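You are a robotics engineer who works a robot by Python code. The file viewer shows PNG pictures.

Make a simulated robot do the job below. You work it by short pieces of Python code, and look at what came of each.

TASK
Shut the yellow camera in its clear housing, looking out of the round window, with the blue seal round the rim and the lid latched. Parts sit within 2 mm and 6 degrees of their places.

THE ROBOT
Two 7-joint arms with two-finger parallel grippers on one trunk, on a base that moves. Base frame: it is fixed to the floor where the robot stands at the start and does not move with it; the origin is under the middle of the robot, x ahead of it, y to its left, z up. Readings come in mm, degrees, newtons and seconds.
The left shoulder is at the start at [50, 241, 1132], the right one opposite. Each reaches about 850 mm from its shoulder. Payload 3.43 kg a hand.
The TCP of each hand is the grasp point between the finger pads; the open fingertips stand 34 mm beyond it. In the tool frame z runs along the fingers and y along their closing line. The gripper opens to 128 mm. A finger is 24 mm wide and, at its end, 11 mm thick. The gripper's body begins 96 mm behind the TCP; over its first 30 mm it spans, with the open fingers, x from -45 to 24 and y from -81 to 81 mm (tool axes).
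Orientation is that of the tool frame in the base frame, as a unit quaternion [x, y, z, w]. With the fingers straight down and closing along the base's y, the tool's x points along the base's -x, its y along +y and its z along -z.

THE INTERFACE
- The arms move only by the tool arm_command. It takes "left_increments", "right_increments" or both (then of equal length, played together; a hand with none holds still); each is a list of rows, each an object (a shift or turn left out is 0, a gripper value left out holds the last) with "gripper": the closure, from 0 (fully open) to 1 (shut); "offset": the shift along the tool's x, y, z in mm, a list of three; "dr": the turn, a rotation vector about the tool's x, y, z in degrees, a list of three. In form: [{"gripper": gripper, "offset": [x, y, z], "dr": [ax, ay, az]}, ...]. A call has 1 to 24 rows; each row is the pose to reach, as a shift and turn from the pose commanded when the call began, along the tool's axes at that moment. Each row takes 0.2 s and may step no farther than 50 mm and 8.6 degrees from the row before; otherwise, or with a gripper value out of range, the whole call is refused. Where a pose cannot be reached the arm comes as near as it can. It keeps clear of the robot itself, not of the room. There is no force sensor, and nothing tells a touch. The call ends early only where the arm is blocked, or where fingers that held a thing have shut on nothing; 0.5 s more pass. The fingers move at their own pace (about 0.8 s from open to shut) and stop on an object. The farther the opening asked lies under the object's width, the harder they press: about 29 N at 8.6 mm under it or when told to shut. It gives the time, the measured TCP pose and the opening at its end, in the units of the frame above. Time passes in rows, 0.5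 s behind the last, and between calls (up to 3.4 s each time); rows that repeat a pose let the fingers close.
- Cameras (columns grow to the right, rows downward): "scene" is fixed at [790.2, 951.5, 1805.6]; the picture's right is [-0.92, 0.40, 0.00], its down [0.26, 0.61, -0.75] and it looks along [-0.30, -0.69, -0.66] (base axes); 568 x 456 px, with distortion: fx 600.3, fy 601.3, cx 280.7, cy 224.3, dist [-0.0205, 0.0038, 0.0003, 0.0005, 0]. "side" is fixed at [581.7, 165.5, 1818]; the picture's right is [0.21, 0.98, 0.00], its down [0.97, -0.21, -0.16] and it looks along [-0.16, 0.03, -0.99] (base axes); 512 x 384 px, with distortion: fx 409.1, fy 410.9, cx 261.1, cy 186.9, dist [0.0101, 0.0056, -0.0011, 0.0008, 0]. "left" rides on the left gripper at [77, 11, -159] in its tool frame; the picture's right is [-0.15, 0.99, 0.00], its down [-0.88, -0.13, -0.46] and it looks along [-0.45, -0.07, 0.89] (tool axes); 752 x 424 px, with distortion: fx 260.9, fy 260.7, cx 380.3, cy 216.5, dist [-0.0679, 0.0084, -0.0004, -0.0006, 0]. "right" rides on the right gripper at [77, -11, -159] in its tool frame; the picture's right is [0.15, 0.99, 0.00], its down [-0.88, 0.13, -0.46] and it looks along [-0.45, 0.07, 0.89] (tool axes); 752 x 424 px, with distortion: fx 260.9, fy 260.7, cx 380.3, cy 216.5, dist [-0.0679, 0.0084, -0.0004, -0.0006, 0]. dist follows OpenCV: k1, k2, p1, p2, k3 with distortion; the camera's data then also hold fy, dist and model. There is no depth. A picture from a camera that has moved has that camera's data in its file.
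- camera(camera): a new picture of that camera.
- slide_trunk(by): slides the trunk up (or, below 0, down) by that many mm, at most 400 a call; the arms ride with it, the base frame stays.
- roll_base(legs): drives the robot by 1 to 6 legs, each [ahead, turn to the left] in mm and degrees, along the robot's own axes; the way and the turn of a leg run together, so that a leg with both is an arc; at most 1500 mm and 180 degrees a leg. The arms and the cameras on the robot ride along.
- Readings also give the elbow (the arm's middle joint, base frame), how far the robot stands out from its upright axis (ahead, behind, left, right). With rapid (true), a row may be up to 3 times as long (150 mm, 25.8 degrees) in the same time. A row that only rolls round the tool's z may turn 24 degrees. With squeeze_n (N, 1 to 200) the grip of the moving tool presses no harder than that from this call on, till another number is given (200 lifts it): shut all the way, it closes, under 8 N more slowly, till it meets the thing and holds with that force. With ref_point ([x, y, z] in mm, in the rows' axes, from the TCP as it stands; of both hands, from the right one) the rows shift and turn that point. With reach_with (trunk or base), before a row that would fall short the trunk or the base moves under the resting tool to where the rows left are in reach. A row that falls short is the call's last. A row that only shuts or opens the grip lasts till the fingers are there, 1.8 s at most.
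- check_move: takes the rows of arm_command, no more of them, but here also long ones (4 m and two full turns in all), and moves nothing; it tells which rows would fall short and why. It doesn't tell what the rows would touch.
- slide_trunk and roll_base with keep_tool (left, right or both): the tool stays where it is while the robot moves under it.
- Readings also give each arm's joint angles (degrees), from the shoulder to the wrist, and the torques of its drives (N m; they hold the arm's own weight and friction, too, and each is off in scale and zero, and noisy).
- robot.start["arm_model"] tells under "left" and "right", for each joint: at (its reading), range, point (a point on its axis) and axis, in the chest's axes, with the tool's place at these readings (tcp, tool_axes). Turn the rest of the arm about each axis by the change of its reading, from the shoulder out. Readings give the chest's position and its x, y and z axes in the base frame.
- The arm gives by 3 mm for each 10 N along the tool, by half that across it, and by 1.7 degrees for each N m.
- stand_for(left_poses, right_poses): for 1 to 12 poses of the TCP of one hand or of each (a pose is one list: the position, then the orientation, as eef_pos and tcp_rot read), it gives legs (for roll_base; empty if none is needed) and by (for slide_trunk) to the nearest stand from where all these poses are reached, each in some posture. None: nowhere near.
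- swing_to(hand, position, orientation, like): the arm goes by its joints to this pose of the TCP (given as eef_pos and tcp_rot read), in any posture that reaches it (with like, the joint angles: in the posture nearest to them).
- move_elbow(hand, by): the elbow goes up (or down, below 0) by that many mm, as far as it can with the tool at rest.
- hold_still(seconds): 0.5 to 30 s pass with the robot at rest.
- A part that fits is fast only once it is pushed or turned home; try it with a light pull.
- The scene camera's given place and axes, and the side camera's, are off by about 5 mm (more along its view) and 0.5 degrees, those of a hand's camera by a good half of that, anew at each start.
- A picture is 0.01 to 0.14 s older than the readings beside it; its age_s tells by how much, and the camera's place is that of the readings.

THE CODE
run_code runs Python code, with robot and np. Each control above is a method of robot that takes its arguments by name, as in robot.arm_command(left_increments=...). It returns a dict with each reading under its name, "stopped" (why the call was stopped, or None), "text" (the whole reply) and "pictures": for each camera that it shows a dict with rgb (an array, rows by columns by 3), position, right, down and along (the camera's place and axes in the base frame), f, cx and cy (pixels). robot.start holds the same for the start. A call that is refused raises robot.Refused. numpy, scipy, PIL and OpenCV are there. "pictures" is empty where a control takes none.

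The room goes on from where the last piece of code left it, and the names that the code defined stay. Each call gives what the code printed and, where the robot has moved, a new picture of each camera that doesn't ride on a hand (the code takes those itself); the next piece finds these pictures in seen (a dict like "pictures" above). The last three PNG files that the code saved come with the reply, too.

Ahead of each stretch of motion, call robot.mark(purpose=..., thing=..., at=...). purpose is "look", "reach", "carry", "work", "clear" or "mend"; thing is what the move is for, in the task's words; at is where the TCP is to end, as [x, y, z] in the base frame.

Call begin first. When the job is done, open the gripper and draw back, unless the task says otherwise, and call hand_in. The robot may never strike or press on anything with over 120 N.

Request:
begin()

```text
The code runs in /workdir/runs/start0.
time: 0.0
left_eef_pos: [328.3, 500.4, 1055.1]
left_tcp_rot: [0.0, 1.0, 0.0, 0.002]
left_grip_width: 127.9
left_joint angles: [107.8, -10.0, 77.9, 102.6, 69.4, 100.4, 83.7]
left_joint torques: [11.28, -1.0, -5.03, -1.51, 0.05, 0.05, 0.11]
left_elbow: [344.0, 207.0, 1231.7]
right_eef_pos: [350.6, -125.2, 1094.8]
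right_tcp_rot: [0.0, 1.0, 0.001, 0.0]
right_grip_width: 128.0
right_joint angles: [101.7, 32.4, -64.4, 111.1, -67.4, 115.2, -93.9]
right_joint torques: [11.82, -0.7, 4.76, -2.26, 0.02, 0.0, 0.01]
right_elbow: [311.4, -390.1, 1194.2]
trunk travel left (down, up): [-303.0, 98.0]
robot x, y, heading: [1.7, 0.3, -0.1]
stands out: [403.0, 280.0, 582.0, 460.0]
chest position: [-1.1, 0.0, 1131.8]
chest axes: [[1.0, 0.0, 0.0], [0.0, 1.0, 0.0], [0.0, 0.0, 1.0]]
at 0 s; pictures: scene, side
```

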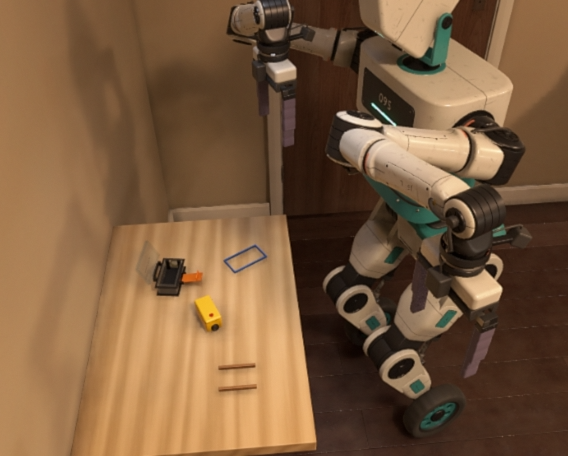

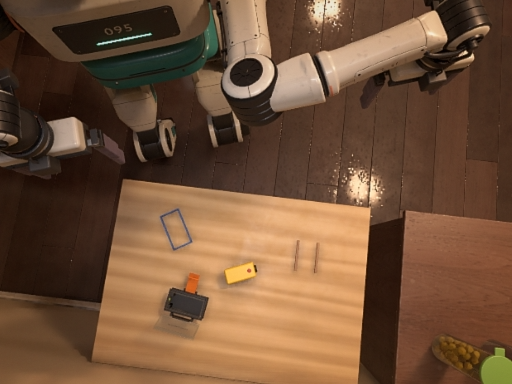

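```python
import cv2, json
from PIL import Image
s=robot.start
print(s.keys())
print(s['text'])
for k,p in s['pictures'].items():
    print(k,{a:b for a,b in p.items() if a!='rgb'})
def crop(p,box,scale,name):
    im=p['rgb'] if isinstance(p,dict) else p
    x0,y0,x1,y1=box
    c=cv2.resize(im[y0:y1,x0:x1],None,fx=scale,fy=scale,interpolation=cv2.INTER_CUBIC)
    Image.fromarray(c).save(name)
crop(s['pictures']['scene'],(120,220,290,410),6,'a.png')
crop(s['pictures']['side'],(140,195,340,350),6,'b.png')
print(json.dumps(s['arm_model'],default=str)[:3000])
```

```text
dict_keys(['stopped', 'text', 'time', 'left_eef_pos', 'left_tcp_rot', 'left_grip_width', 'left_joint angles', 'left_joint torques', 'left_elbow', 'right_eef_pos', 'right_tcp_rot', 'right_grip_width', 'right_joint angles', 'right_joint torques', 'right_elbow', 'trunk travel left (down, up)', 'robot x, y, heading', 'stands out', 'chest position', 'chest axes', 'pictures', 'arm_model'])
time: 0.0
left_eef_pos: [328.3, 500.4, 1055.1]
left_tcp_rot: [0.0, 1.0, 0.0, 0.002]
left_grip_width: 127.9
left_joint angles: [107.8, -10.0, 77.9, 102.6, 69.4, 100.4, 83.7]
left_joint torques: [11.28, -1.0, -5.03, -1.51, 0.05, 0.05, 0.11]
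left_elbow: [344.0, 207.0, 1231.7]
right_eef_pos: [350.6, -125.2, 1094.8]
right_tcp_rot: [0.0, 1.0, 0.001, 0.0]
right_grip_width: 128.0
right_joint angles: [101.7, 32.4, -64.4, 111.1, -67.4, 115.2, -93.9]
right_joint torques: [11.82, -0.7, 4.76, -2.26, 0.02, 0.0, 0.01]
right_elbow: [311.4, -390.1, 1194.2]
trunk travel left (down, up): [-303.0, 98.0]
robot x, y, heading: [1.7, 0.3, -0.1]
stands out: [403.0, 280.0, 582.0, 460.0]
chest position: [-1.1, 0.0, 1131.8]
chest axes: [[1.0, 0.0, 0.0], [0.0, 1.0, 0.0], [0.0, 0.0, 1.0]]
scene {'position': array([ 790.2,  951.5, 1805.6]), 'right': array([-0.9176,  0.3974,  0.    ]), 'down': array([ 0.2631,  0.6076, -0.7494]), 'along': array([-0.2978, -0.6877, -0.6621]), 'f': 600.3, 'cx': 280.7, 'cy': 224.3, 'fy': 601.3, 'dist': array([-0.0205,  0.0038,  0.0003,  0.0005,  0.    ]), 'model': 'radial', 'age_s': 0.019}
right {'position': array([ 274.3, -136.7, 1253.5]), 'right': array([-1.471e-01,  9.891e-01,  9.000e-04]), 'down': array([0.8803, 0.1305, 0.4561]), 'along': array([ 0.4511,  0.0679, -0.8899]), 'f': 260.9, 'cx': 380.3, 'cy': 216.5, 'fy': 260.7, 'dist': array([-0.0679,  0.0084, -0.0004, -0.0006,  0.    ]), 'model': 'radial', 'age_s': 0.016}
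left {'position': array([ 250.7,  511.2, 1215.2]), 'right': array([1.467e-01, 9.892e-01, 3.000e-04]), 'down': array([ 0.8791, -0.1305,  0.4585]), 'along': array([ 0.4535, -0.0671, -0.8887]), 'f': 260.9, 'cx': 380.3, 'cy': 216.5, 'fy': 260.7, 'dist': array([-0.0679,  0.0084, -0.0004, -0.0006,  0.    ]), 'model': 'radial', 'age_s': 0.033}
side {'position': array([ 581.7,  165.5, 1818. ]), 'right': array([0.2087, 0.978 , 0.    ]), 'down': array([ 0.9654, -0.206 , -0.1597]), 'along': array([-0.1562,  0.0333, -0.9872]), 'f': 409.1, 'cx': 261.1, 'cy': 186.9, 'fy': 410.9, 'dist': array([ 0.0101,  0.0056, -0.0011,  0.0008,  0.    ]), 'model': 'radial', 'age_s': 0.045}
{"left": {"at": [107.85, -10.01, 77.9, 102.59, 69.35, 100.37, 83.66], "range": [[-66.0, 170.0], [-23.0, 147.0], [-147.0, 147.0], [2.0, 144.0], [-164.0, 164.0], [-115.0, 115.0], [-172.0, 172.0]], "point": [[50.0, 176.8, 0.0], [50.0, 241.2, 0.0], [137.2, 225.0, 28.1], [342.5, 206.5, 98.6], [350.8, 301.2, 122.9], [328.5, 500.6, 159.5], [328.7, 500.6, 104.5]], "axis": [[0.0, -1.0, 0.0], [-0.3065, 0.0, 0.9519], [-0.9374, 0.1737, -0.3018], [-0.3343, -0.2065, 0.9196], [0.1092, -0.9776, -0.1798], [-0.9939, -0.1105, -0.0027], [-0.0027, -0.0002, 1.0]], "slides": [false, false, false, false, false, false, false], "tcp": [329.2, 500.7, -76.5], "tool_axes": [[-1.0, 0.0, -0.0027], [0.0, 1.0, 0.0002], [0.0027, 0.0002, -1.0]]}, "right": {"at": [101.7, 32.37, -64.36, 111.06, -67.44, 115.16, -93.93], "range": [[-66.0, 170.0], [-23.0, 147.0], [-147.0, 147.0], [2.0, 144.0], [-164.0, 164.0], [-115.0, 115.0], [-172.0, 172.0]], "point": [[50.0, -176.7, 0.0], [50.0, -241.1, 0.0], [126.9, -290.9, 15.9], [314.1, -391.9, 63.5], [338.2, -309.7, 111.3], [350.9, -125.5, 198.0], [350.9, -125.5, 143.0]], "axis": [[0.0, -1.0, 0.0], [0.2028, 0.0, -0.9792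], [0.827, -0.5354, 0.1713], [-0.4097, -0.3654, 0.8359], [0.0621, 0.903, 0.4252], [-0.9976, 0.0686, 0.0001], [-0.0001, 0.0, -1.0]], "slides": [false, false, false, false, false, false, false], "tcp": [350.9, -125.5, -38.0], "tool_axes": [[-1.0, 0.0, 0.0001], [0.0, 1.0, 0.0], [-0.0001, 0.0, -1.0]]}}
at 0 s; pictures: a.png, b.png
```

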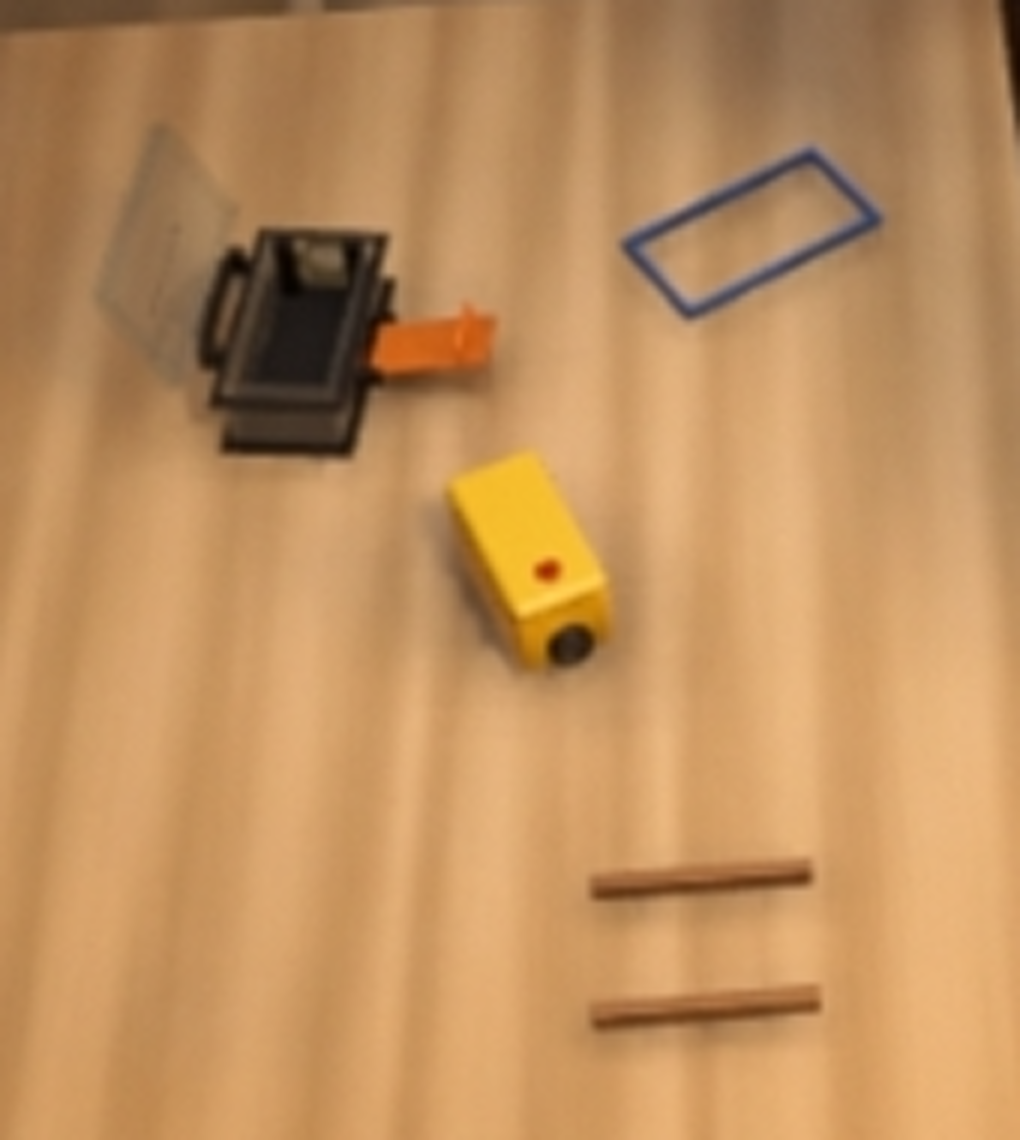

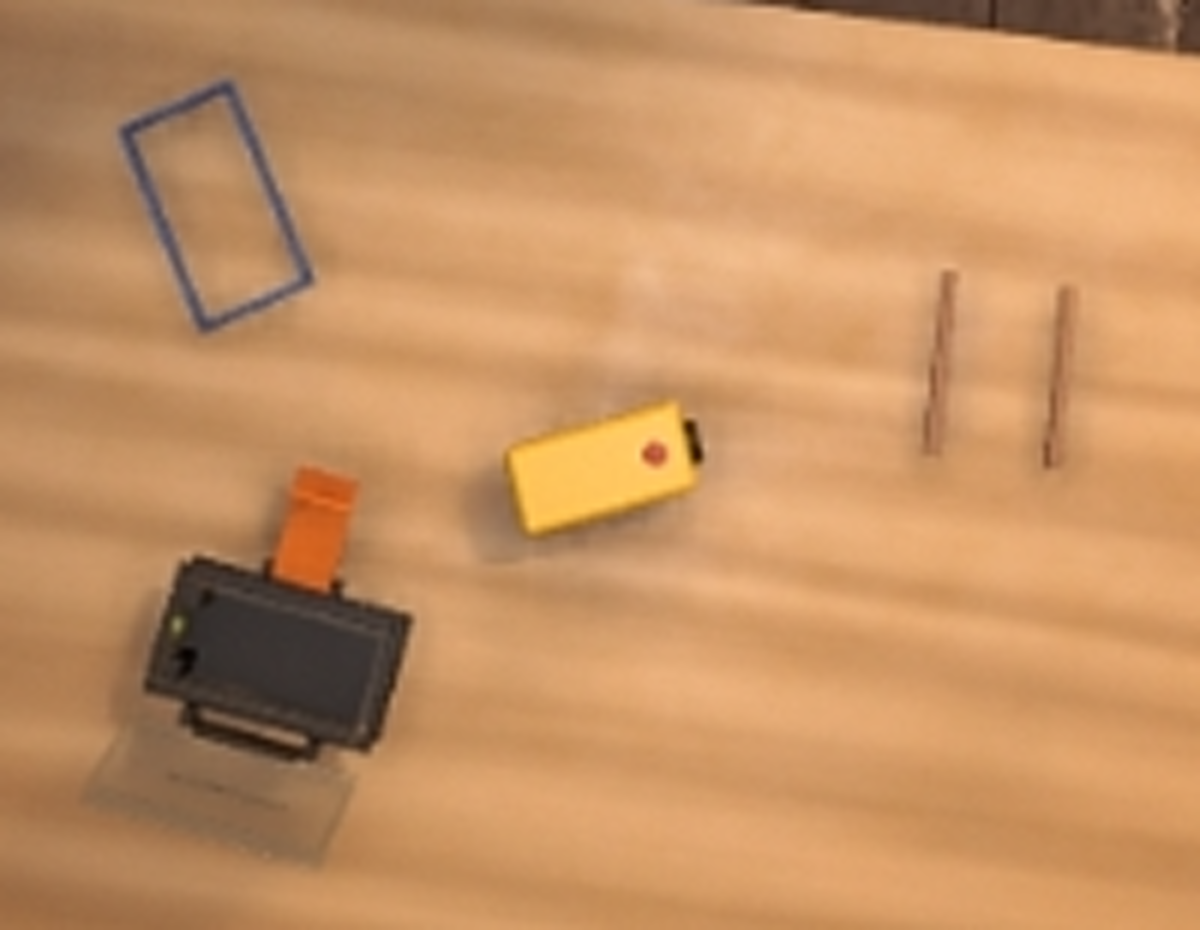

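```python
from scipy.spatial.transform import Rotation as Rot
from scipy.optimize import least_squares
np.set_printoptions(precision=2,suppress=True,linewidth=160)
def Kof(p): return np.array([[p['f'],0,p['cx']],[0,p.get('fy',p['f']),p['cy']],[0,0,1.]])
def Rof(p):
    M=np.array([p['right'],p['down'],p['along']],float).T
    u,_,vt=np.linalg.svd(M); return u@vt
def ray(p,uv):
    n=cv2.undistortPointsIter(np.array([[uv]],float),Kof(p),np.array(p['dist'],float),None,None,(cv2.TERM_CRITERIA_COUNT|cv2.TERM_CRITERIA_EPS,50,1e-9))[0,0]
    d=Rof(p)@np.array([n[0],n[1],1.]); return np.array(p['position'],float),d/np.linalg.norm(d)
def proj(p,X):
    X=np.atleast_2d(np.array(X,float)); Xc=(X-np.array(p['position']))@Rof(p)
    return cv2.projectPoints(Xc,np.zeros(3),np.zeros(3),Kof(p),np.array(p['dist'],float))[0][:,0]
def onz(p,uv,z):
    o,d=ray(p,uv); return o+d*(z-o[2])/d[2]
def tri(*obs):
    A=np.zeros((3,3));b=np.zeros(3);rs=[]
    for p,uv in obs:
        o,d=ray(p,uv);M=np.eye(3)-np.outer(d,d);A+=M;b+=M@o;rs.append((o,M))
    X=np.linalg.solve(A,b); return X,[round(float(np.linalg.norm(M@(X-o))),2) for o,M in rs]
def un(uv,box,sc): return ((uv[0]+.5)/sc-.5+box[0],(uv[1]+.5)/sc-.5+box[1])
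P=s['pictures']; sc0,sd0=P['scene'],P['side']
A=lambda u,v:(sc0,un((u,v),(120,220),6)); B=lambda u,v:(sd0,un((u,v),(140,195),6))
for n,a,b in [('seal1',(812,150),(122,130)),('seal2',(881,218),(230,82)),('seal3',(691,317),(314,281)),('seal4',(624,245),(205,331)),
 ('btn',(547,570),(654,453)),('cam1',(447,487),(528,535)),('cam2',(532,452),(506,452)),('cam3',(605,578),(678,401)),('cam4',(520,614),(700,485)),
 ('h1',(260,230),(145,688)),('h2',(388,234),(190,556)),('h3',(348,408),(413,616)),('h4',(210,405),(372,750)),
 ('lid1',(160,122),(82,797)),('lid2',(97,298),(322,866)),('lat1',(496,316),(300,466)),('lat2',(490,366),(358,482)),
 ('rod1',(811,871),(950,270)),('rod1b',(591,887),(931,455)),('rod2',(820,997),(1068,287)),('rod2b',(592,1016),(1051,467))]:
    print(n,*tri(A(*a),B(*b)))
print('table',tri((sc0,(286,215)),(sd0,(123,179))),tri((sc0,(316,446)),(sd0,(370,208))),tri((sc0,(114,226)),(sd0,(92,360))))
crop(P['right'],(0,0,752,424),2,'a.png');crop(P['left'],(0,0,752,424),2,'b.png')
```

```text
seal1 [430.02 -62.25 789.08] [8.96, 8.96]
seal2 [419.36 -14.35 788.86] [9.18, 9.18]
seal3 [508.03   5.09 787.47] [9.29, 9.29]
seal4 [518.86 -42.8  787.84] [9.21, 9.21]
btn [605.72 130.29 818.98] [8.56, 8.56]
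cam1 [626.23  74.6  814.43] [9.0, 9.0]
cam2 [592.78  72.4  816.03] [8.88, 8.88]
cam3 [588.16 143.77 820.97] [8.17, 8.17]
cam4 [621.26 145.81 819.73] [9.01, 9.01]
h1 [652.89 -85.55 811.28] [8.53, 8.53]
h2 [607.36 -58.83 815.04] [7.68, 7.68]
h3 [647.93  23.84 815.56] [8.27, 8.27]
h4 [694.59  -1.92 812.02] [8.63, 8.63]
lid1 [ 681.36 -100.66  867.17] [9.14, 9.14]
lid2 [724.64 -18.47 866.04] [8.57, 8.57]
lat1 [580.93 -11.49 802.92] [9.02, 9.02]
lat2 [591.34  10.18 800.49] [9.8, 9.8]
rod1 [559.52 264.95 787.44] [8.59, 8.59]
rod1b [630.5  240.71 787.18] [9.39, 9.39]
rod2 [575.75 311.67 787.31] [9.44, 9.44]
rod2b [645.98 287.86 786.17] [8.93, 8.93]
table (array([ 313.69, -139.87,  783.15]), [10.49, 10.49]) (array([519.12, 465.5 , 772.04]), [9.26, 9.26]) (array([ 733.92, -279.5 ,  783.3 ]), [8.73, 8.73])
at 0 s; pictures: a.png, b.png
```

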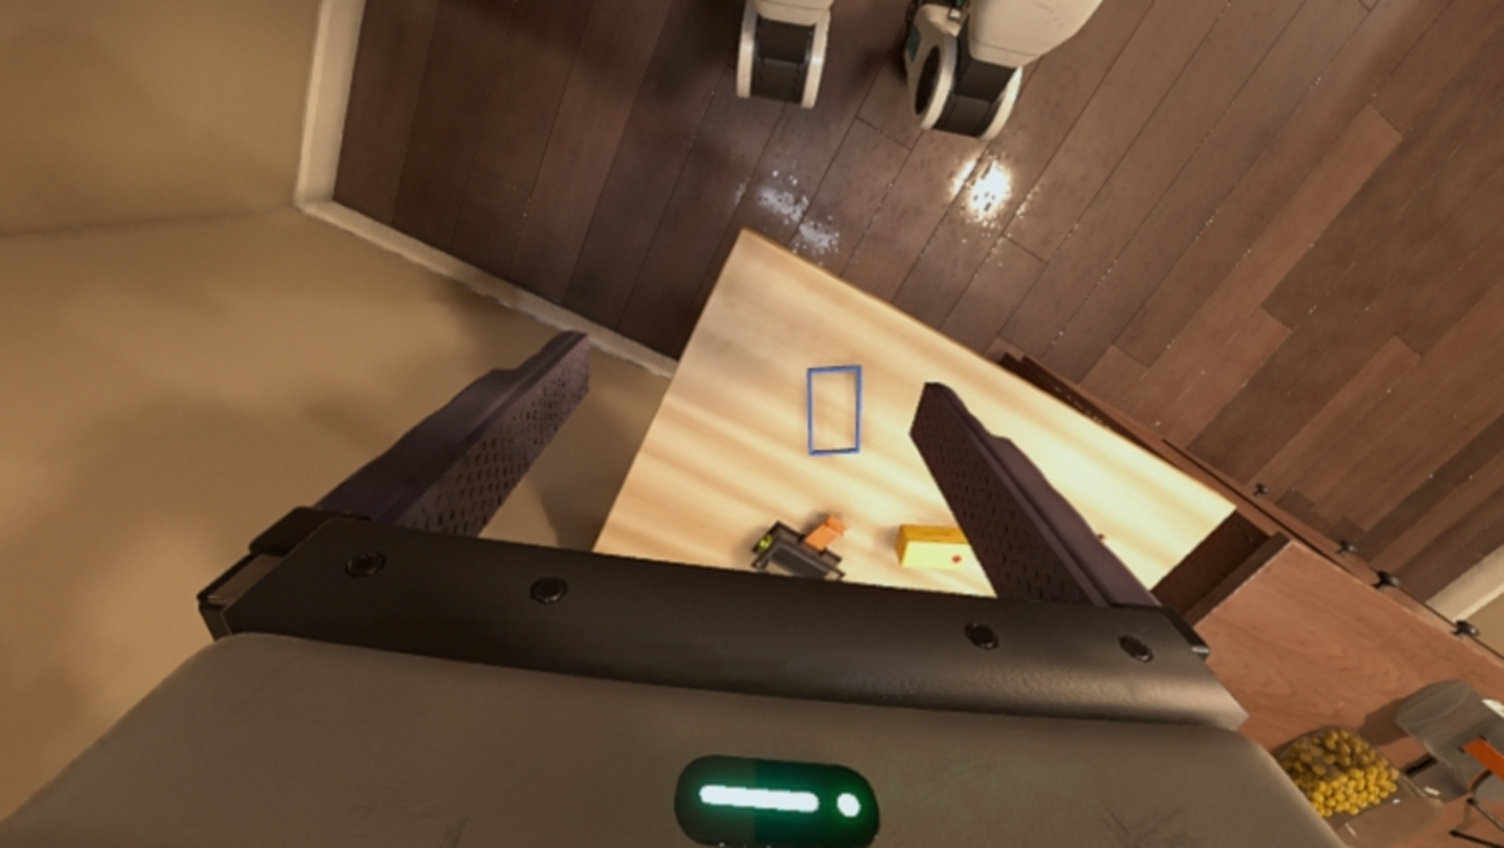

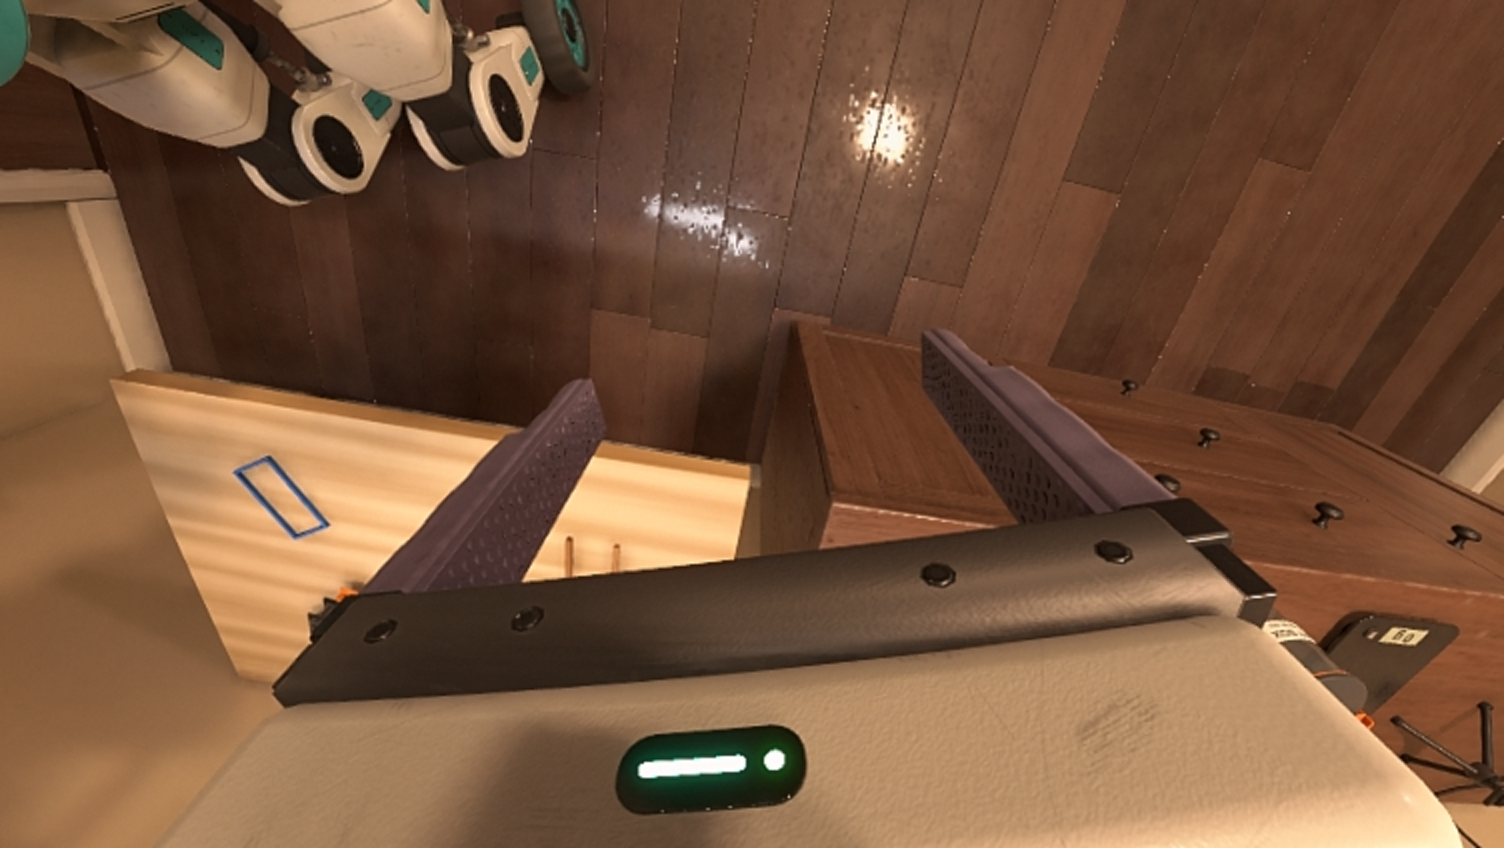

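```python
crop(P['right'],(360,170,500,300),8,'a.png');crop(P['left'],(40,170,330,330),5,'b.png')
a=cv2.resize(sc0['rgb'][230:305,128:212],None,fx=10,fy=10,interpolation=cv2.INTER_LANCZOS4)
b=cv2.resize(sd0['rgb'][268:343,146:220],None,fx=10,fy=10,interpolation=cv2.INTER_LANCZOS4)
ab=np.hstack([a,b]); ab=(255*(ab/255.)**0.7).astype(np.uint8)
Image.fromarray(ab).save('c.png')
```

```text
at 0 s; pictures: a.png, b.png, c.png
```

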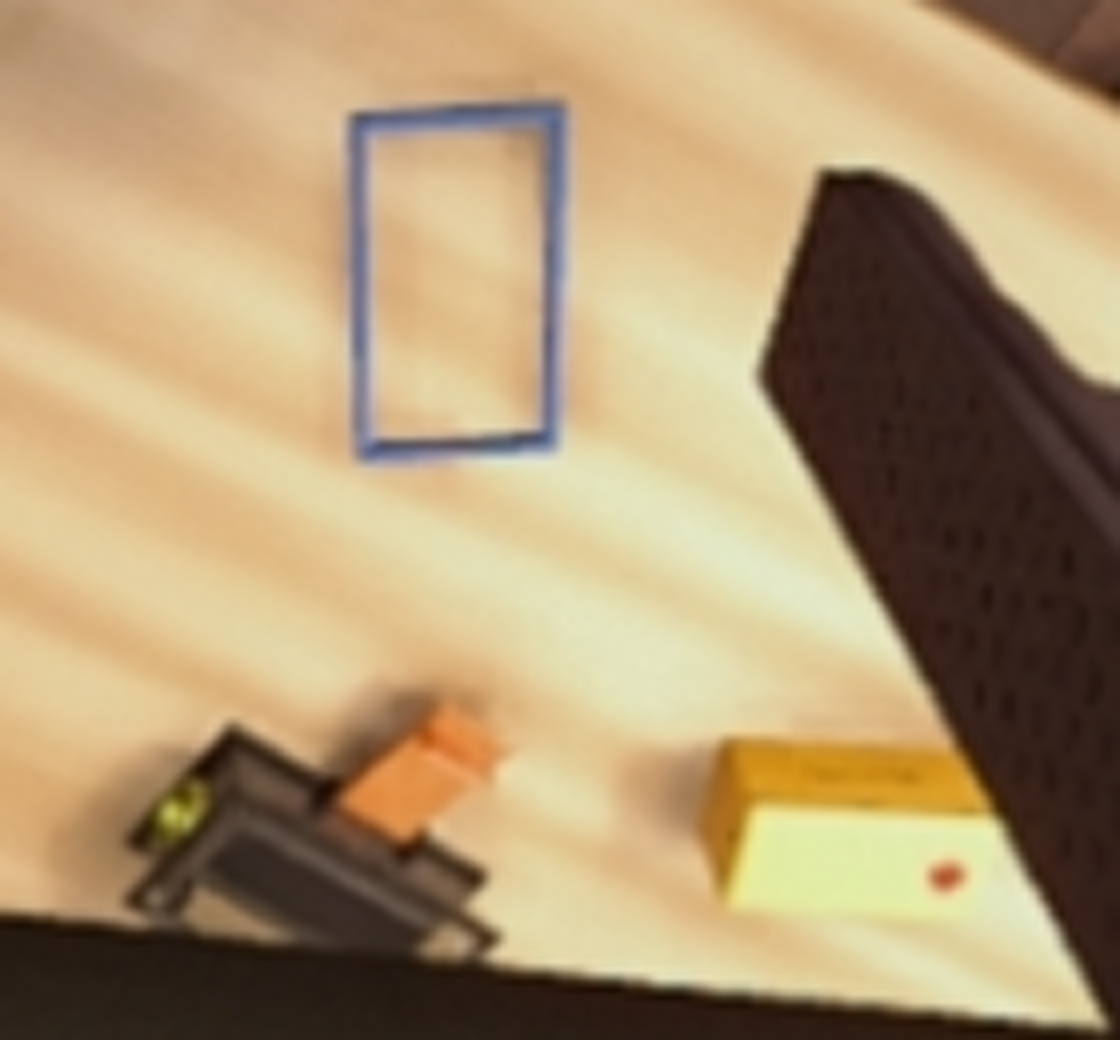

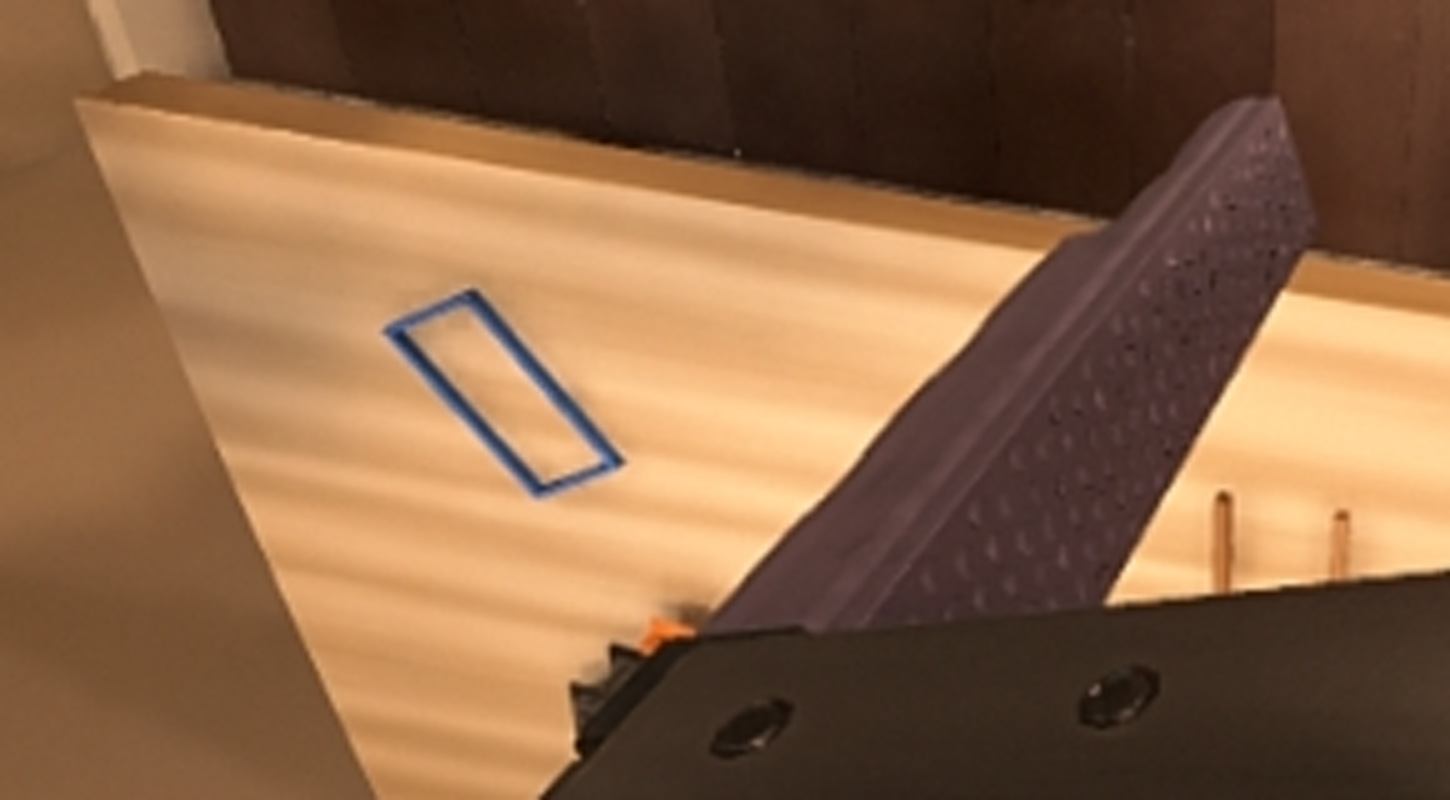

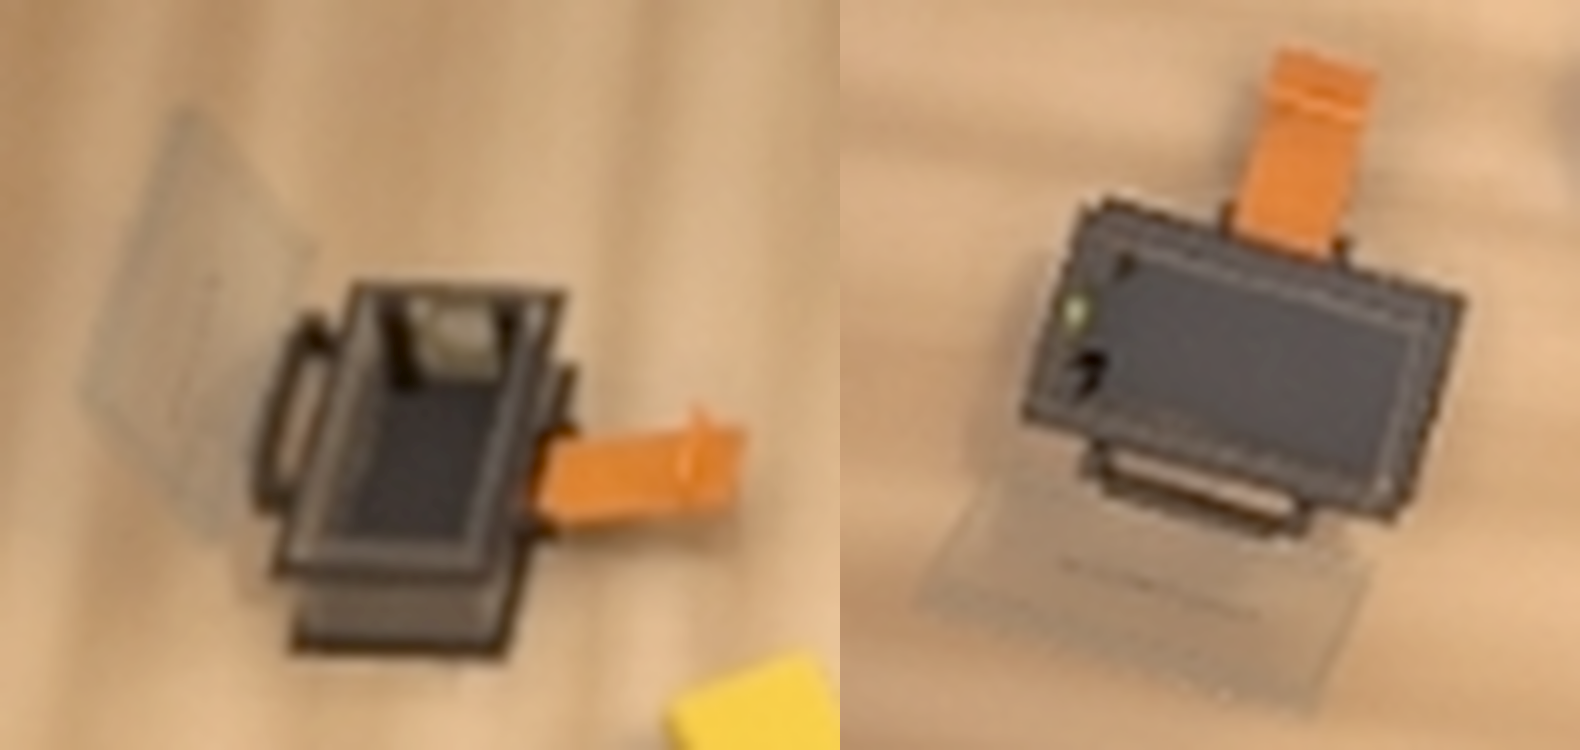

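```python
PICS={'sc0':('scene',sc0),'sd0':('side',sd0),'r0':('right',P['right']),'l0':('left',P['left'])}
OBS=[]
def add(pic,box,scale,**pts):
    for n,uv in pts.items(): OBS.append((pic,n,un(uv,box,scale)))
add('sc0',(120,220),6,s1=(811,154),s2=(877,218),s3=(691,313),s4=(629,246),btn=(547,570),c1=(447,487),c2=(532,452),c3=(605,578),c4=(520,614),h1=(260,229),h2=(388,234),h3=(348,404),h4=(210,401),lat1=(496,316),lat2=(490,366),rod1=(811,871),rod2=(820,997),rod1b=(591,887),rod2b=(592,1016),lid1=(160,122),lid2=(97,298))
add('sd0',(140,195),6,s1=(127,132),s2=(228,87),s3=(309,279),s4=(207,326),btn=(654,453),c1=(528,535),c2=(506,452),c3=(678,401),c4=(700,485),h1=(145,688),h2=(184,562),h3=(413,618),h4=(372,750),lat1=(300,466),lat2=(358,482),rod1=(950,270),rod2=(1068,287),rod1b=(931,455),rod2b=(1051,467),lid1=(82,797),lid2=(322,866))
add('r0',(360,170),8,s1=(357,123),s2=(557,111),s3=(549,440),s4=(366,452),btn=(946,876),c1=(726,905),c2=(752,805),h1=(130,906),h2=(235,783),h3=(500,940),lat1=(447,703))
add('l0',(40,170),5,s1=(392,329),s2=(470,295),s3=(618,462),s4=(541,491),rod1=(1223,492),rod2=(1342,511),t1=(75,99))
add('l0',(0,0),2,t2=(750,480),t3=(238,680))
add('r0',(0,0),2,t1=(743,230),t2=(1235,511))
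add('sc0',(0,0),1,t1=(286,214.5),t2=(316,443),t3=(114,226))
add('sd0',(0,0),1,t1=(123,179),t2=(370,208),t3=(92,360))
CAMS=['scene','side','right','left']
CORR={c:np.zeros(6) for c in CAMS}
def corr(p,c):
    R=Rof(p); R2=R@Rot.from_rotvec(np.radians(c[3:])).as_matrix()
    q=dict(p); q['position']=np.array(p['position'])+R@c[:3]; q['right'],q['down'],q['along']=R2.T; return q
def C(pic): return corr(PICS[pic][1],CORR[PICS[pic][0]])
def bundle(extra=None,verbose=True):
    names=sorted({n for _,n,_ in OBS if sum(1 for o in OBS if o[1]==n)>1})
    X0=[tri(*[(C(p),uv) for p,m,uv in OBS if m==n])[0] for n in names]
    sig={'scene':[4,4,7,.45,.45,.45],'side':[4,4,7,.45,.45,.45],'right':[2,2,3,.25,.25,.25],'left':[2,2,3,.25,.25,.25]}
    obs=[o for o in OBS if o[1] in names]
    byp={p:[(names.index(n),uv) for q,n,uv in obs if q==p] for p in PICS}
    def res(x):
        cs={c:x[6*i:6*i+6] for i,c in enumerate(CAMS)}; X=x[24:].reshape(-1,3); r=[]
        for p,l in byp.items():
            if l: r.append(((proj(corr(PICS[p][1],cs[PICS[p][0]]),X[[i for i,_ in l]])-np.array([u for _,u in l]))/0.4).ravel())
        for c in CAMS: r.append(cs[c]/sig[c])
        if extra: r.append(np.array(extra(dict(zip(names,X)),cs)))
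        return np.concatenate(r)
    o=least_squares(res,np.r_[np.concatenate([CORR[c] for c in CAMS]),np.ravel(X0)],loss='soft_l1',f_scale=2)
    for i,c in enumerate(CAMS): CORR[c]=o.x[6*i:6*i+6]
    X=dict(zip(names,o.x[24:].reshape(-1,3)))
    if verbose:
        print(CORR)
        for n in names: print(n,X[n],[(p,round(float(np.linalg.norm(proj(C(p),X[n])[0]-uv)),1)) for p,m,uv in OBS if m==n])
    return X
def flat(X,cs): return [(X['t1'][2]-X['t2'][2])/.7,(X['t1'][2]-X['t3'][2])/.7]+[(X[k][2]-X['t1'][2]-2)/1 for k in('s1','s2','s3','s4')]
X=bundle(flat)
```

```text
{'scene': array([ 0.37,  2.21,  1.83, -0.13, -0.58,  0.4 ]), 'side': array([-0.52, -1.52, -1.43,  0.15, -0.06, -0.12]), 'right': array([-0.16, -2.08,  1.61,  0.41, -0.05, -0.3 ]), 'left': array([ 0.39,  2.71, -2.01,  0.41,  0.25,  0.18])}
btn [610.35 127.51 812.84] [('sc0', 0.3), ('sd0', 0.1), ('r0', 0.3)]
c1 [631.28  71.96 809.12] [('sc0', 0.1), ('sd0', 0.4), ('r0', 0.3)]
c2 [597.29  69.17 809.29] [('sc0', 0.2), ('sd0', 0.2), ('r0', 0.5)]
c3 [592.9  140.68 814.59] [('sc0', 0.3), ('sd0', 0.4)]
c4 [626.08 142.83 813.42] [('sc0', 0.1), ('sd0', 0.1)]
h1 [658.51 -89.52 805.78] [('sc0', 0.2), ('sd0', 0.3), ('r0', 0.2)]
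h2 [613.25 -67.21 804.51] [('sc0', 0.0), ('sd0', 0.1), ('r0', 0.1)]
h3 [653.42  16.43 807.01] [('sc0', 0.2), ('sd0', 1.3), ('r0', 1.0)]
h4 [700.02  -5.69 807.65] [('sc0', 0.0), ('sd0', 0.1)]
lat1 [585.7  -15.34 795.97] [('sc0', 0.2), ('sd0', 0.3), ('r0', 0.4)]
lat2 [596.32   5.7  792.97] [('sc0', 0.3), ('sd0', 0.3)]
lid1 [ 687.08 -106.19  859.67] [('sc0', 0.4), ('sd0', 0.4)]
lid2 [730.4  -22.7  859.47] [('sc0', 0.1), ('sd0', 0.1)]
rod1 [563.51 261.91 779.67] [('sc0', 0.5), ('sd0', 0.4), ('l0', 0.3)]
rod1b [635.26 238.39 781.28] [('sc0', 0.1), ('sd0', 0.1)]
rod2 [579.83 309.47 780.35] [('sc0', 0.2), ('sd0', 0.2), ('l0', 0.2)]
rod2b [650.79 285.88 780.62] [('sc0', 0.1), ('sd0', 0.1)]
s1 [434.69 -67.09 778.96] [('sc0', 0.3), ('sd0', 0.4), ('r0', 0.0), ('l0', 0.2)]
s2 [424.47 -20.88 779.24] [('sc0', 0.2), ('sd0', 0.1), ('r0', 0.2), ('l0', 0.1)]
s3 [511.67  -1.68 779.  ] [('sc0', 0.2), ('sd0', 0.2), ('r0', 0.1), ('l0', 0.1)]
s4 [521.87 -47.45 779.01] [('sc0', 0.1), ('sd0', 0.2), ('r0', 0.3), ('l0', 0.1)]
t1 [ 318.41 -145.94  776.73] [('l0', 0.6), ('r0', 0.5), ('sc0', 0.6), ('sd0', 0.0)]
t2 [523.79 462.36 776.52] [('l0', 0.1), ('r0', 0.8), ('sc0', 0.6), ('sd0', 0.5)]
t3 [ 740.87 -286.15  777.07] [('l0', 0.7), ('sc0', 0.5), ('sd0', 0.2)]
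at 0 s; pictures: none, as the robot has not moved
```

```python
crop(sc0,(270,0,568,456),3,'a.png');crop(sd0,(0,0,300,230),4,'b.png')
print('wall corner',onz(C('r0'),(167,101),0),onz(C('r0'),(182,0),0),onz(C('r0'),(338,180),0))
print('dresser',tri((C('sd0'),(405,211)),(C('l0'),(415,252))))
AM=s['arm_model']
def fk(h,q,chest=np.array([-1.1,0,1131.8]),Rc=np.eye(3)):
    m=AM[h];R=np.eye(3);t=np.zeros(3);pts=[]
    for i in range(7):
        p=np.array(m['point'][i]);a=np.array(m['axis'][i]);a=a/np.linalg.norm(a)
        pts.append(Rc@(R@p+t)+chest)
        Ri=Rot.from_rotvec(a*np.radians(q[i]-m['at'][i])).as_matrix()
        t=t+R@(p-Ri@p);R=R@Ri
    return Rc@(R@np.array(m['tcp'])+t)+chest,Rc@R@np.array(m['tool_axes']).T,pts
def Rz(a): return Rot.from_euler('z',a,degrees=True).as_matrix()
RD=np.diag([-1.,1,-1])
def down(psi): return Rz(psi)@RD
def quat(R): return Rot.from_matrix(R).as_quat().tolist()
def ik(h,p,R,q0,chest,Rc=np.eye(3)):
    rg=np.array(AM[h]['range'])
    def f(q):
        pp,RR,_=fk(h,q,chest,Rc)
        return np.r_[pp-p,np.degrees(Rot.from_matrix(RR.T@R).as_rotvec())*4,(q-q0)*0.02]
    o=least_squares(f,np.clip(q0,rg[:,0]+.1,rg[:,1]-.1),bounds=(rg[:,0],rg[:,1])); return o.x,np.linalg.norm(o.fun[:6])
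poses=[([612,106,900],-86),([612,106,835],-86),([640,30,900],-10),([656,-36,900],64),([656,-36,845],64),([473,-34,812],-77.5),([656,-36,842],-26.4),([735,-75,880],-26.4)]
print(robot.stand_for(right_poses=[p+quat(down(a)) for p,a in poses])['text'])
for ch,hd in [([150,0,1132],0),([170,40,1132],15),([170,110,1132],0)]:
    q=np.array(s['right_joint angles']);print(ch,hd)
    for p,a in poses:
        q,e=ik('right',np.array(p),down(a),q,np.array(ch),Rz(hd));print(p,a,q,round(e,1),fk('right',q,np.array(ch),Rz(hd))[2][3])
```

```text
wall corner [  456.92 -1106.05     0.  ] [  54.11 -979.31    0.  ] [ 725.59 -285.82    0.  ]
dresser (array([549.68, 537.93, 798.9 ]), [0.4, 0.4])
legs: [[0.0, 26.6], [167.7, 0.0], [0.0, -11.6]]
by: 0.0
[150, 0, 1132] 0
[612, 106, 900] -86 [ 87.8   -8.81 -85.95  63.93 -93.89  92.98 -21.44] 0.0 [ 503.16 -173.93 1121.74]
[612, 106, 835] -86 [ 81.76  -9.09 -90.27  62.56 -97.7   87.17 -22.15] 0.0 [ 499.85 -172.43 1088.47]
[640, 30, 900] -10 [  88.3     3.68  -86.74   72.1   -92.59   92.47 -101.7 ] 0.0 [ 510.57 -241.15 1123.92]
[656, -36, 900] 64 [  92.76   15.17  -93.19   83.69  -90.02   87.25 -172.  ] 21.4 [ 504.14 -303.03 1145.51]
[656, -36, 845] 64 [  91.8    14.12 -101.93   82.87  -90.02   78.25 -172.  ] 20.5 [ 505.41 -297.81 1137.47]
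[473, -34, 812] -77.5 [  76.59   21.07  -93.55  117.02 -104.96   88.3    -5.94] 0.0 [ 488.09 -333.97 1062.01]
[656, -36, 842] -26.4 [ 82.63  13.62 -89.08  76.83 -96.79  87.57 -90.31] 0.0 [ 503.53 -294.75 1093.06]
[735, -75, 880] -26.4 [  86.77    9.56  -86.78   54.63  -94.15   90.33 -108.63] 0.0 [ 508.61 -272.93 1115.67]
[170, 40, 1132] 15
[612, 106, 900] -86 [ 82.62  20.62 -80.18  96.08 -96.17  97.84  -4.56] 0.0 [ 589.21 -191.29 1097.18]
[612, 106, 835] -86 [  76.82   20.78  -84.55   94.95 -102.21   91.73   -5.61] 0.0 [ 584.02 -193.33 1066.14]
[640, 30, 900] -10 [ 83.44  34.02 -80.98 101.72 -94.27  96.31 -87.96] 0.0 [ 578.88 -262.72 1104.49]
[656, -36, 900] 64 [  83.74   45.16  -81.3   105.3   -93.15   95.25 -169.34] 0.0 [ 557.65 -318.94 1109.63]
[656, -36, 845] 64 [  78.43   45.04  -84.5   104.5   -98.58   89.4  -169.9 ] 0.0 [ 554.81 -319.11 1087.11]
[473, -34, 812] -77.5 [  49.44   43.48  -69.72  138.1  -116.44  104.28   -1.52] 0.0 [ 511.27 -324.98  982.59]
[656, -36, 842] -26.4 [  64.12   42.39  -66.48  104.41 -107.12   99.58  -81.95] 0.0 [ 544.37 -311.69 1033.81]
[735, -75, 880] -26.4 [  70.74   42.27  -64.25   88.04 -104.86  101.63  -97.56] 0.0 [ 554.21 -308.78 1060.49]
[170, 110, 1132] 0
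[612, 106, 900] -86 [ 84.11  12.72 -82.06  90.44 -95.73  96.64 -17.02] 0.0 [ 525.44 -180.08 1103.26]
[612, 106, 835] -86 [  78.38   12.82  -86.55   89.29 -101.34   90.67  -17.94] 0.0 [ 520.68 -180.47 1071.37]
[640, 30, 900] -10 [  85.26   24.18  -83.07   92.77  -94.1    95.17 -101.86] 0.0 [ 510.16 -240.   1110.36]
[656, -36, 900] 64 [  96.44   33.52  -97.87  100.53  -90.02   85.07 -172.  ] 31.7 [ 488.   -285.83 1159.47]
[656, -36, 845] 64 [  98.94   31.22 -111.29   99.69  -90.02   72.53 -172.  ] 28.9 [ 492.56 -275.91 1167.53]
[473, -34, 812] -77.5 [  85.65   42.94 -104.62  132.23 -104.38   79.26  -11.45] 0.0 [ 459.05 -328.16 1108.72]
[656, -36, 842] -26.4 [ 88.45  32.98 -97.55  92.87 -91.74  81.67 -93.5 ] 0.0 [ 490.67 -283.29 1122.02]
[735, -75, 880] -26.4 [  91.08   28.81  -94.93   71.58  -87.71   86.1  -110.96] 0.0 [ 501.22 -263.11 1135.55]
at 0 s; pictures: scene, side, a.png, b.png
```

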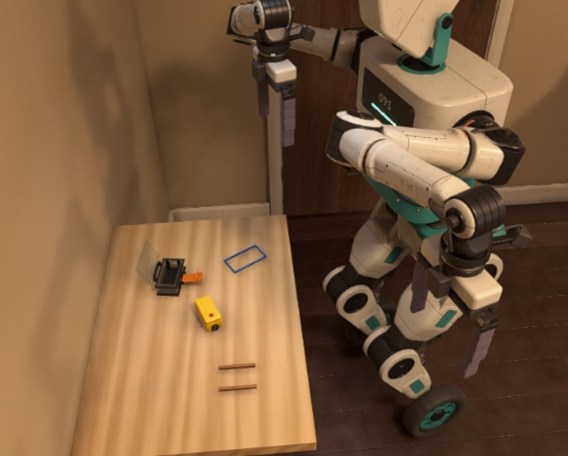

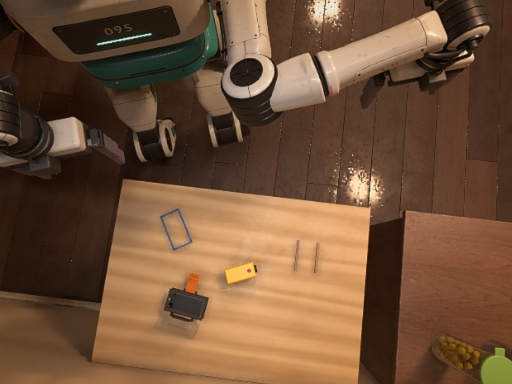

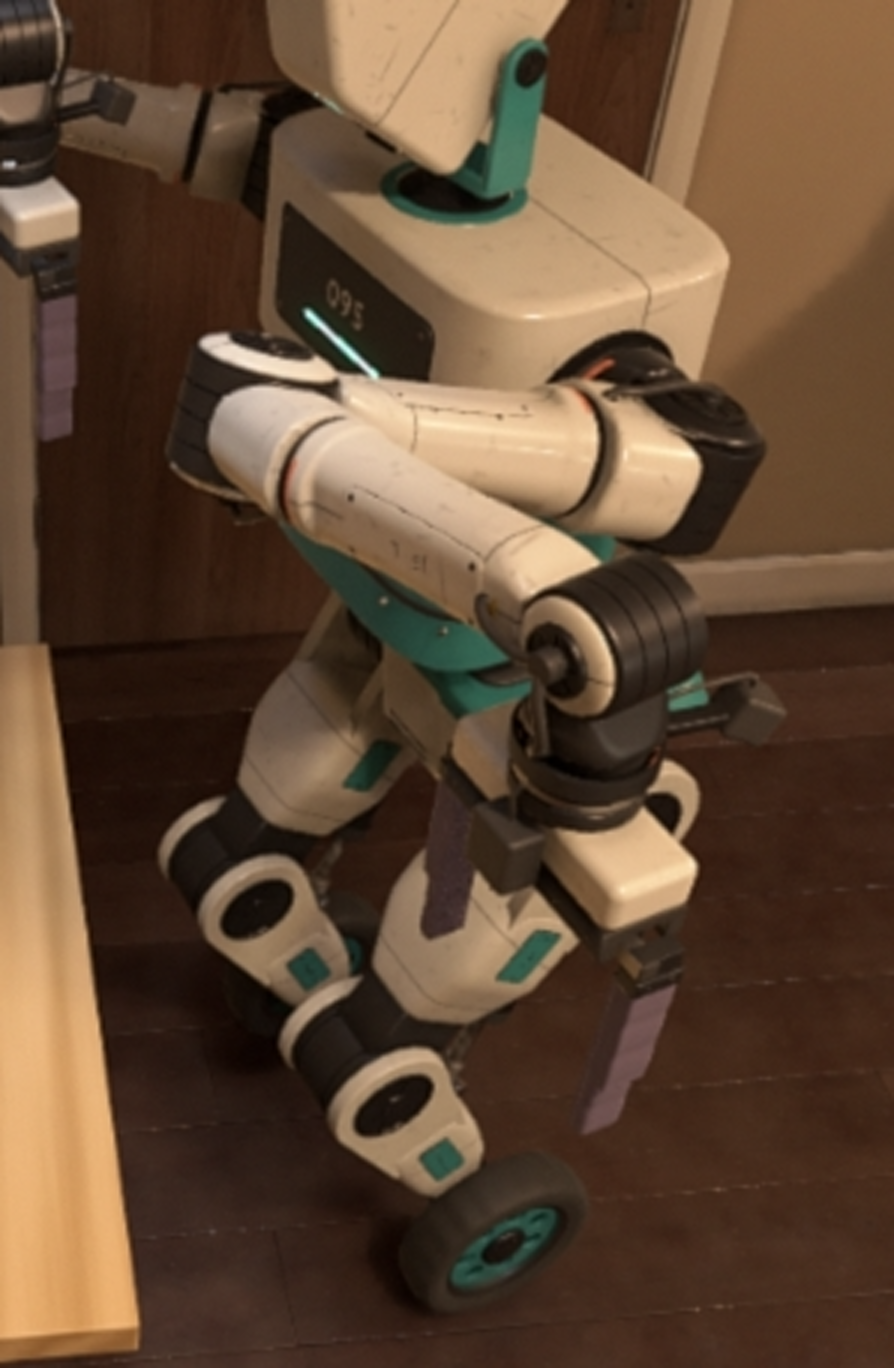

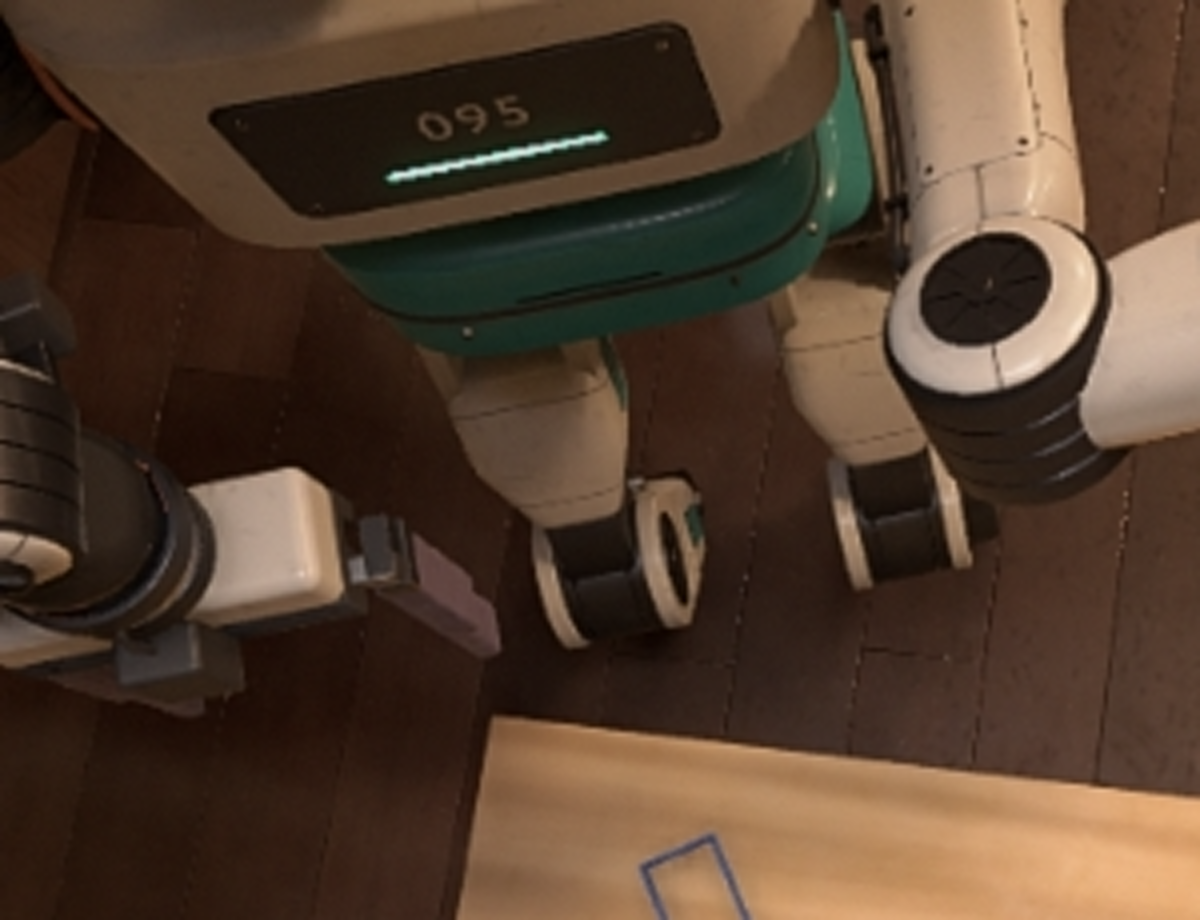

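```python
robot.mark(purpose='reach',thing='yellow camera',at=[500,-125,1095])
r=robot.roll_base(legs=[[150,0]]);print(r['text'])
ST={}
def snap(name,cam='right'):
    g=robot.camera(camera=cam);PICS[name]=(cam,g['pictures'][cam]);ST[name]=g;return g
g=snap('r1');print(g['text']);crop(PICS['r1'][1],(0,0,752,424),2,'a.png')
```

```text
time: 1.6
left_eef_pos: [477.5, 501.1, 1055.9]
left_tcp_rot: [-0.001, 1.0, 0.0, 0.001]
left_grip_width: 127.9
left_joint angles: [107.8, -10.0, 77.9, 102.6, 69.4, 100.4, 83.7]
left_joint torques: [11.54, -0.88, -5.01, -1.52, 0.07, 0.02, 0.12]
left_elbow: [491.2, 207.5, 1230.9]
right_eef_pos: [501.9, -124.6, 1094.2]
right_tcp_rot: [-0.001, 1.0, 0.001, 0.0]
right_grip_width: 128.0
right_joint angles: [101.7, 32.4, -64.4, 111.1, -67.4, 115.2, -93.9]
right_joint torques: [12.01, -0.27, 4.84, -2.58, 0.07, 0.0, -0.02]
right_elbow: [465.2, -392.3, 1194.0]
trunk travel left (down, up): [-303.0, 98.0]
robot x, y, heading: [150.5, -0.3, 0.2]
stands out: [403.0, 280.0, 582.0, 460.0]
chest position: [151.0, 1.0, 1131.2]
chest axes: [[1.0, 0.0019, -0.0005], [-0.0019, 1.0, 0.0], [0.0005, 0.0, 1.0]]
taken
at 2 s; pictures: scene, side, a.png
```

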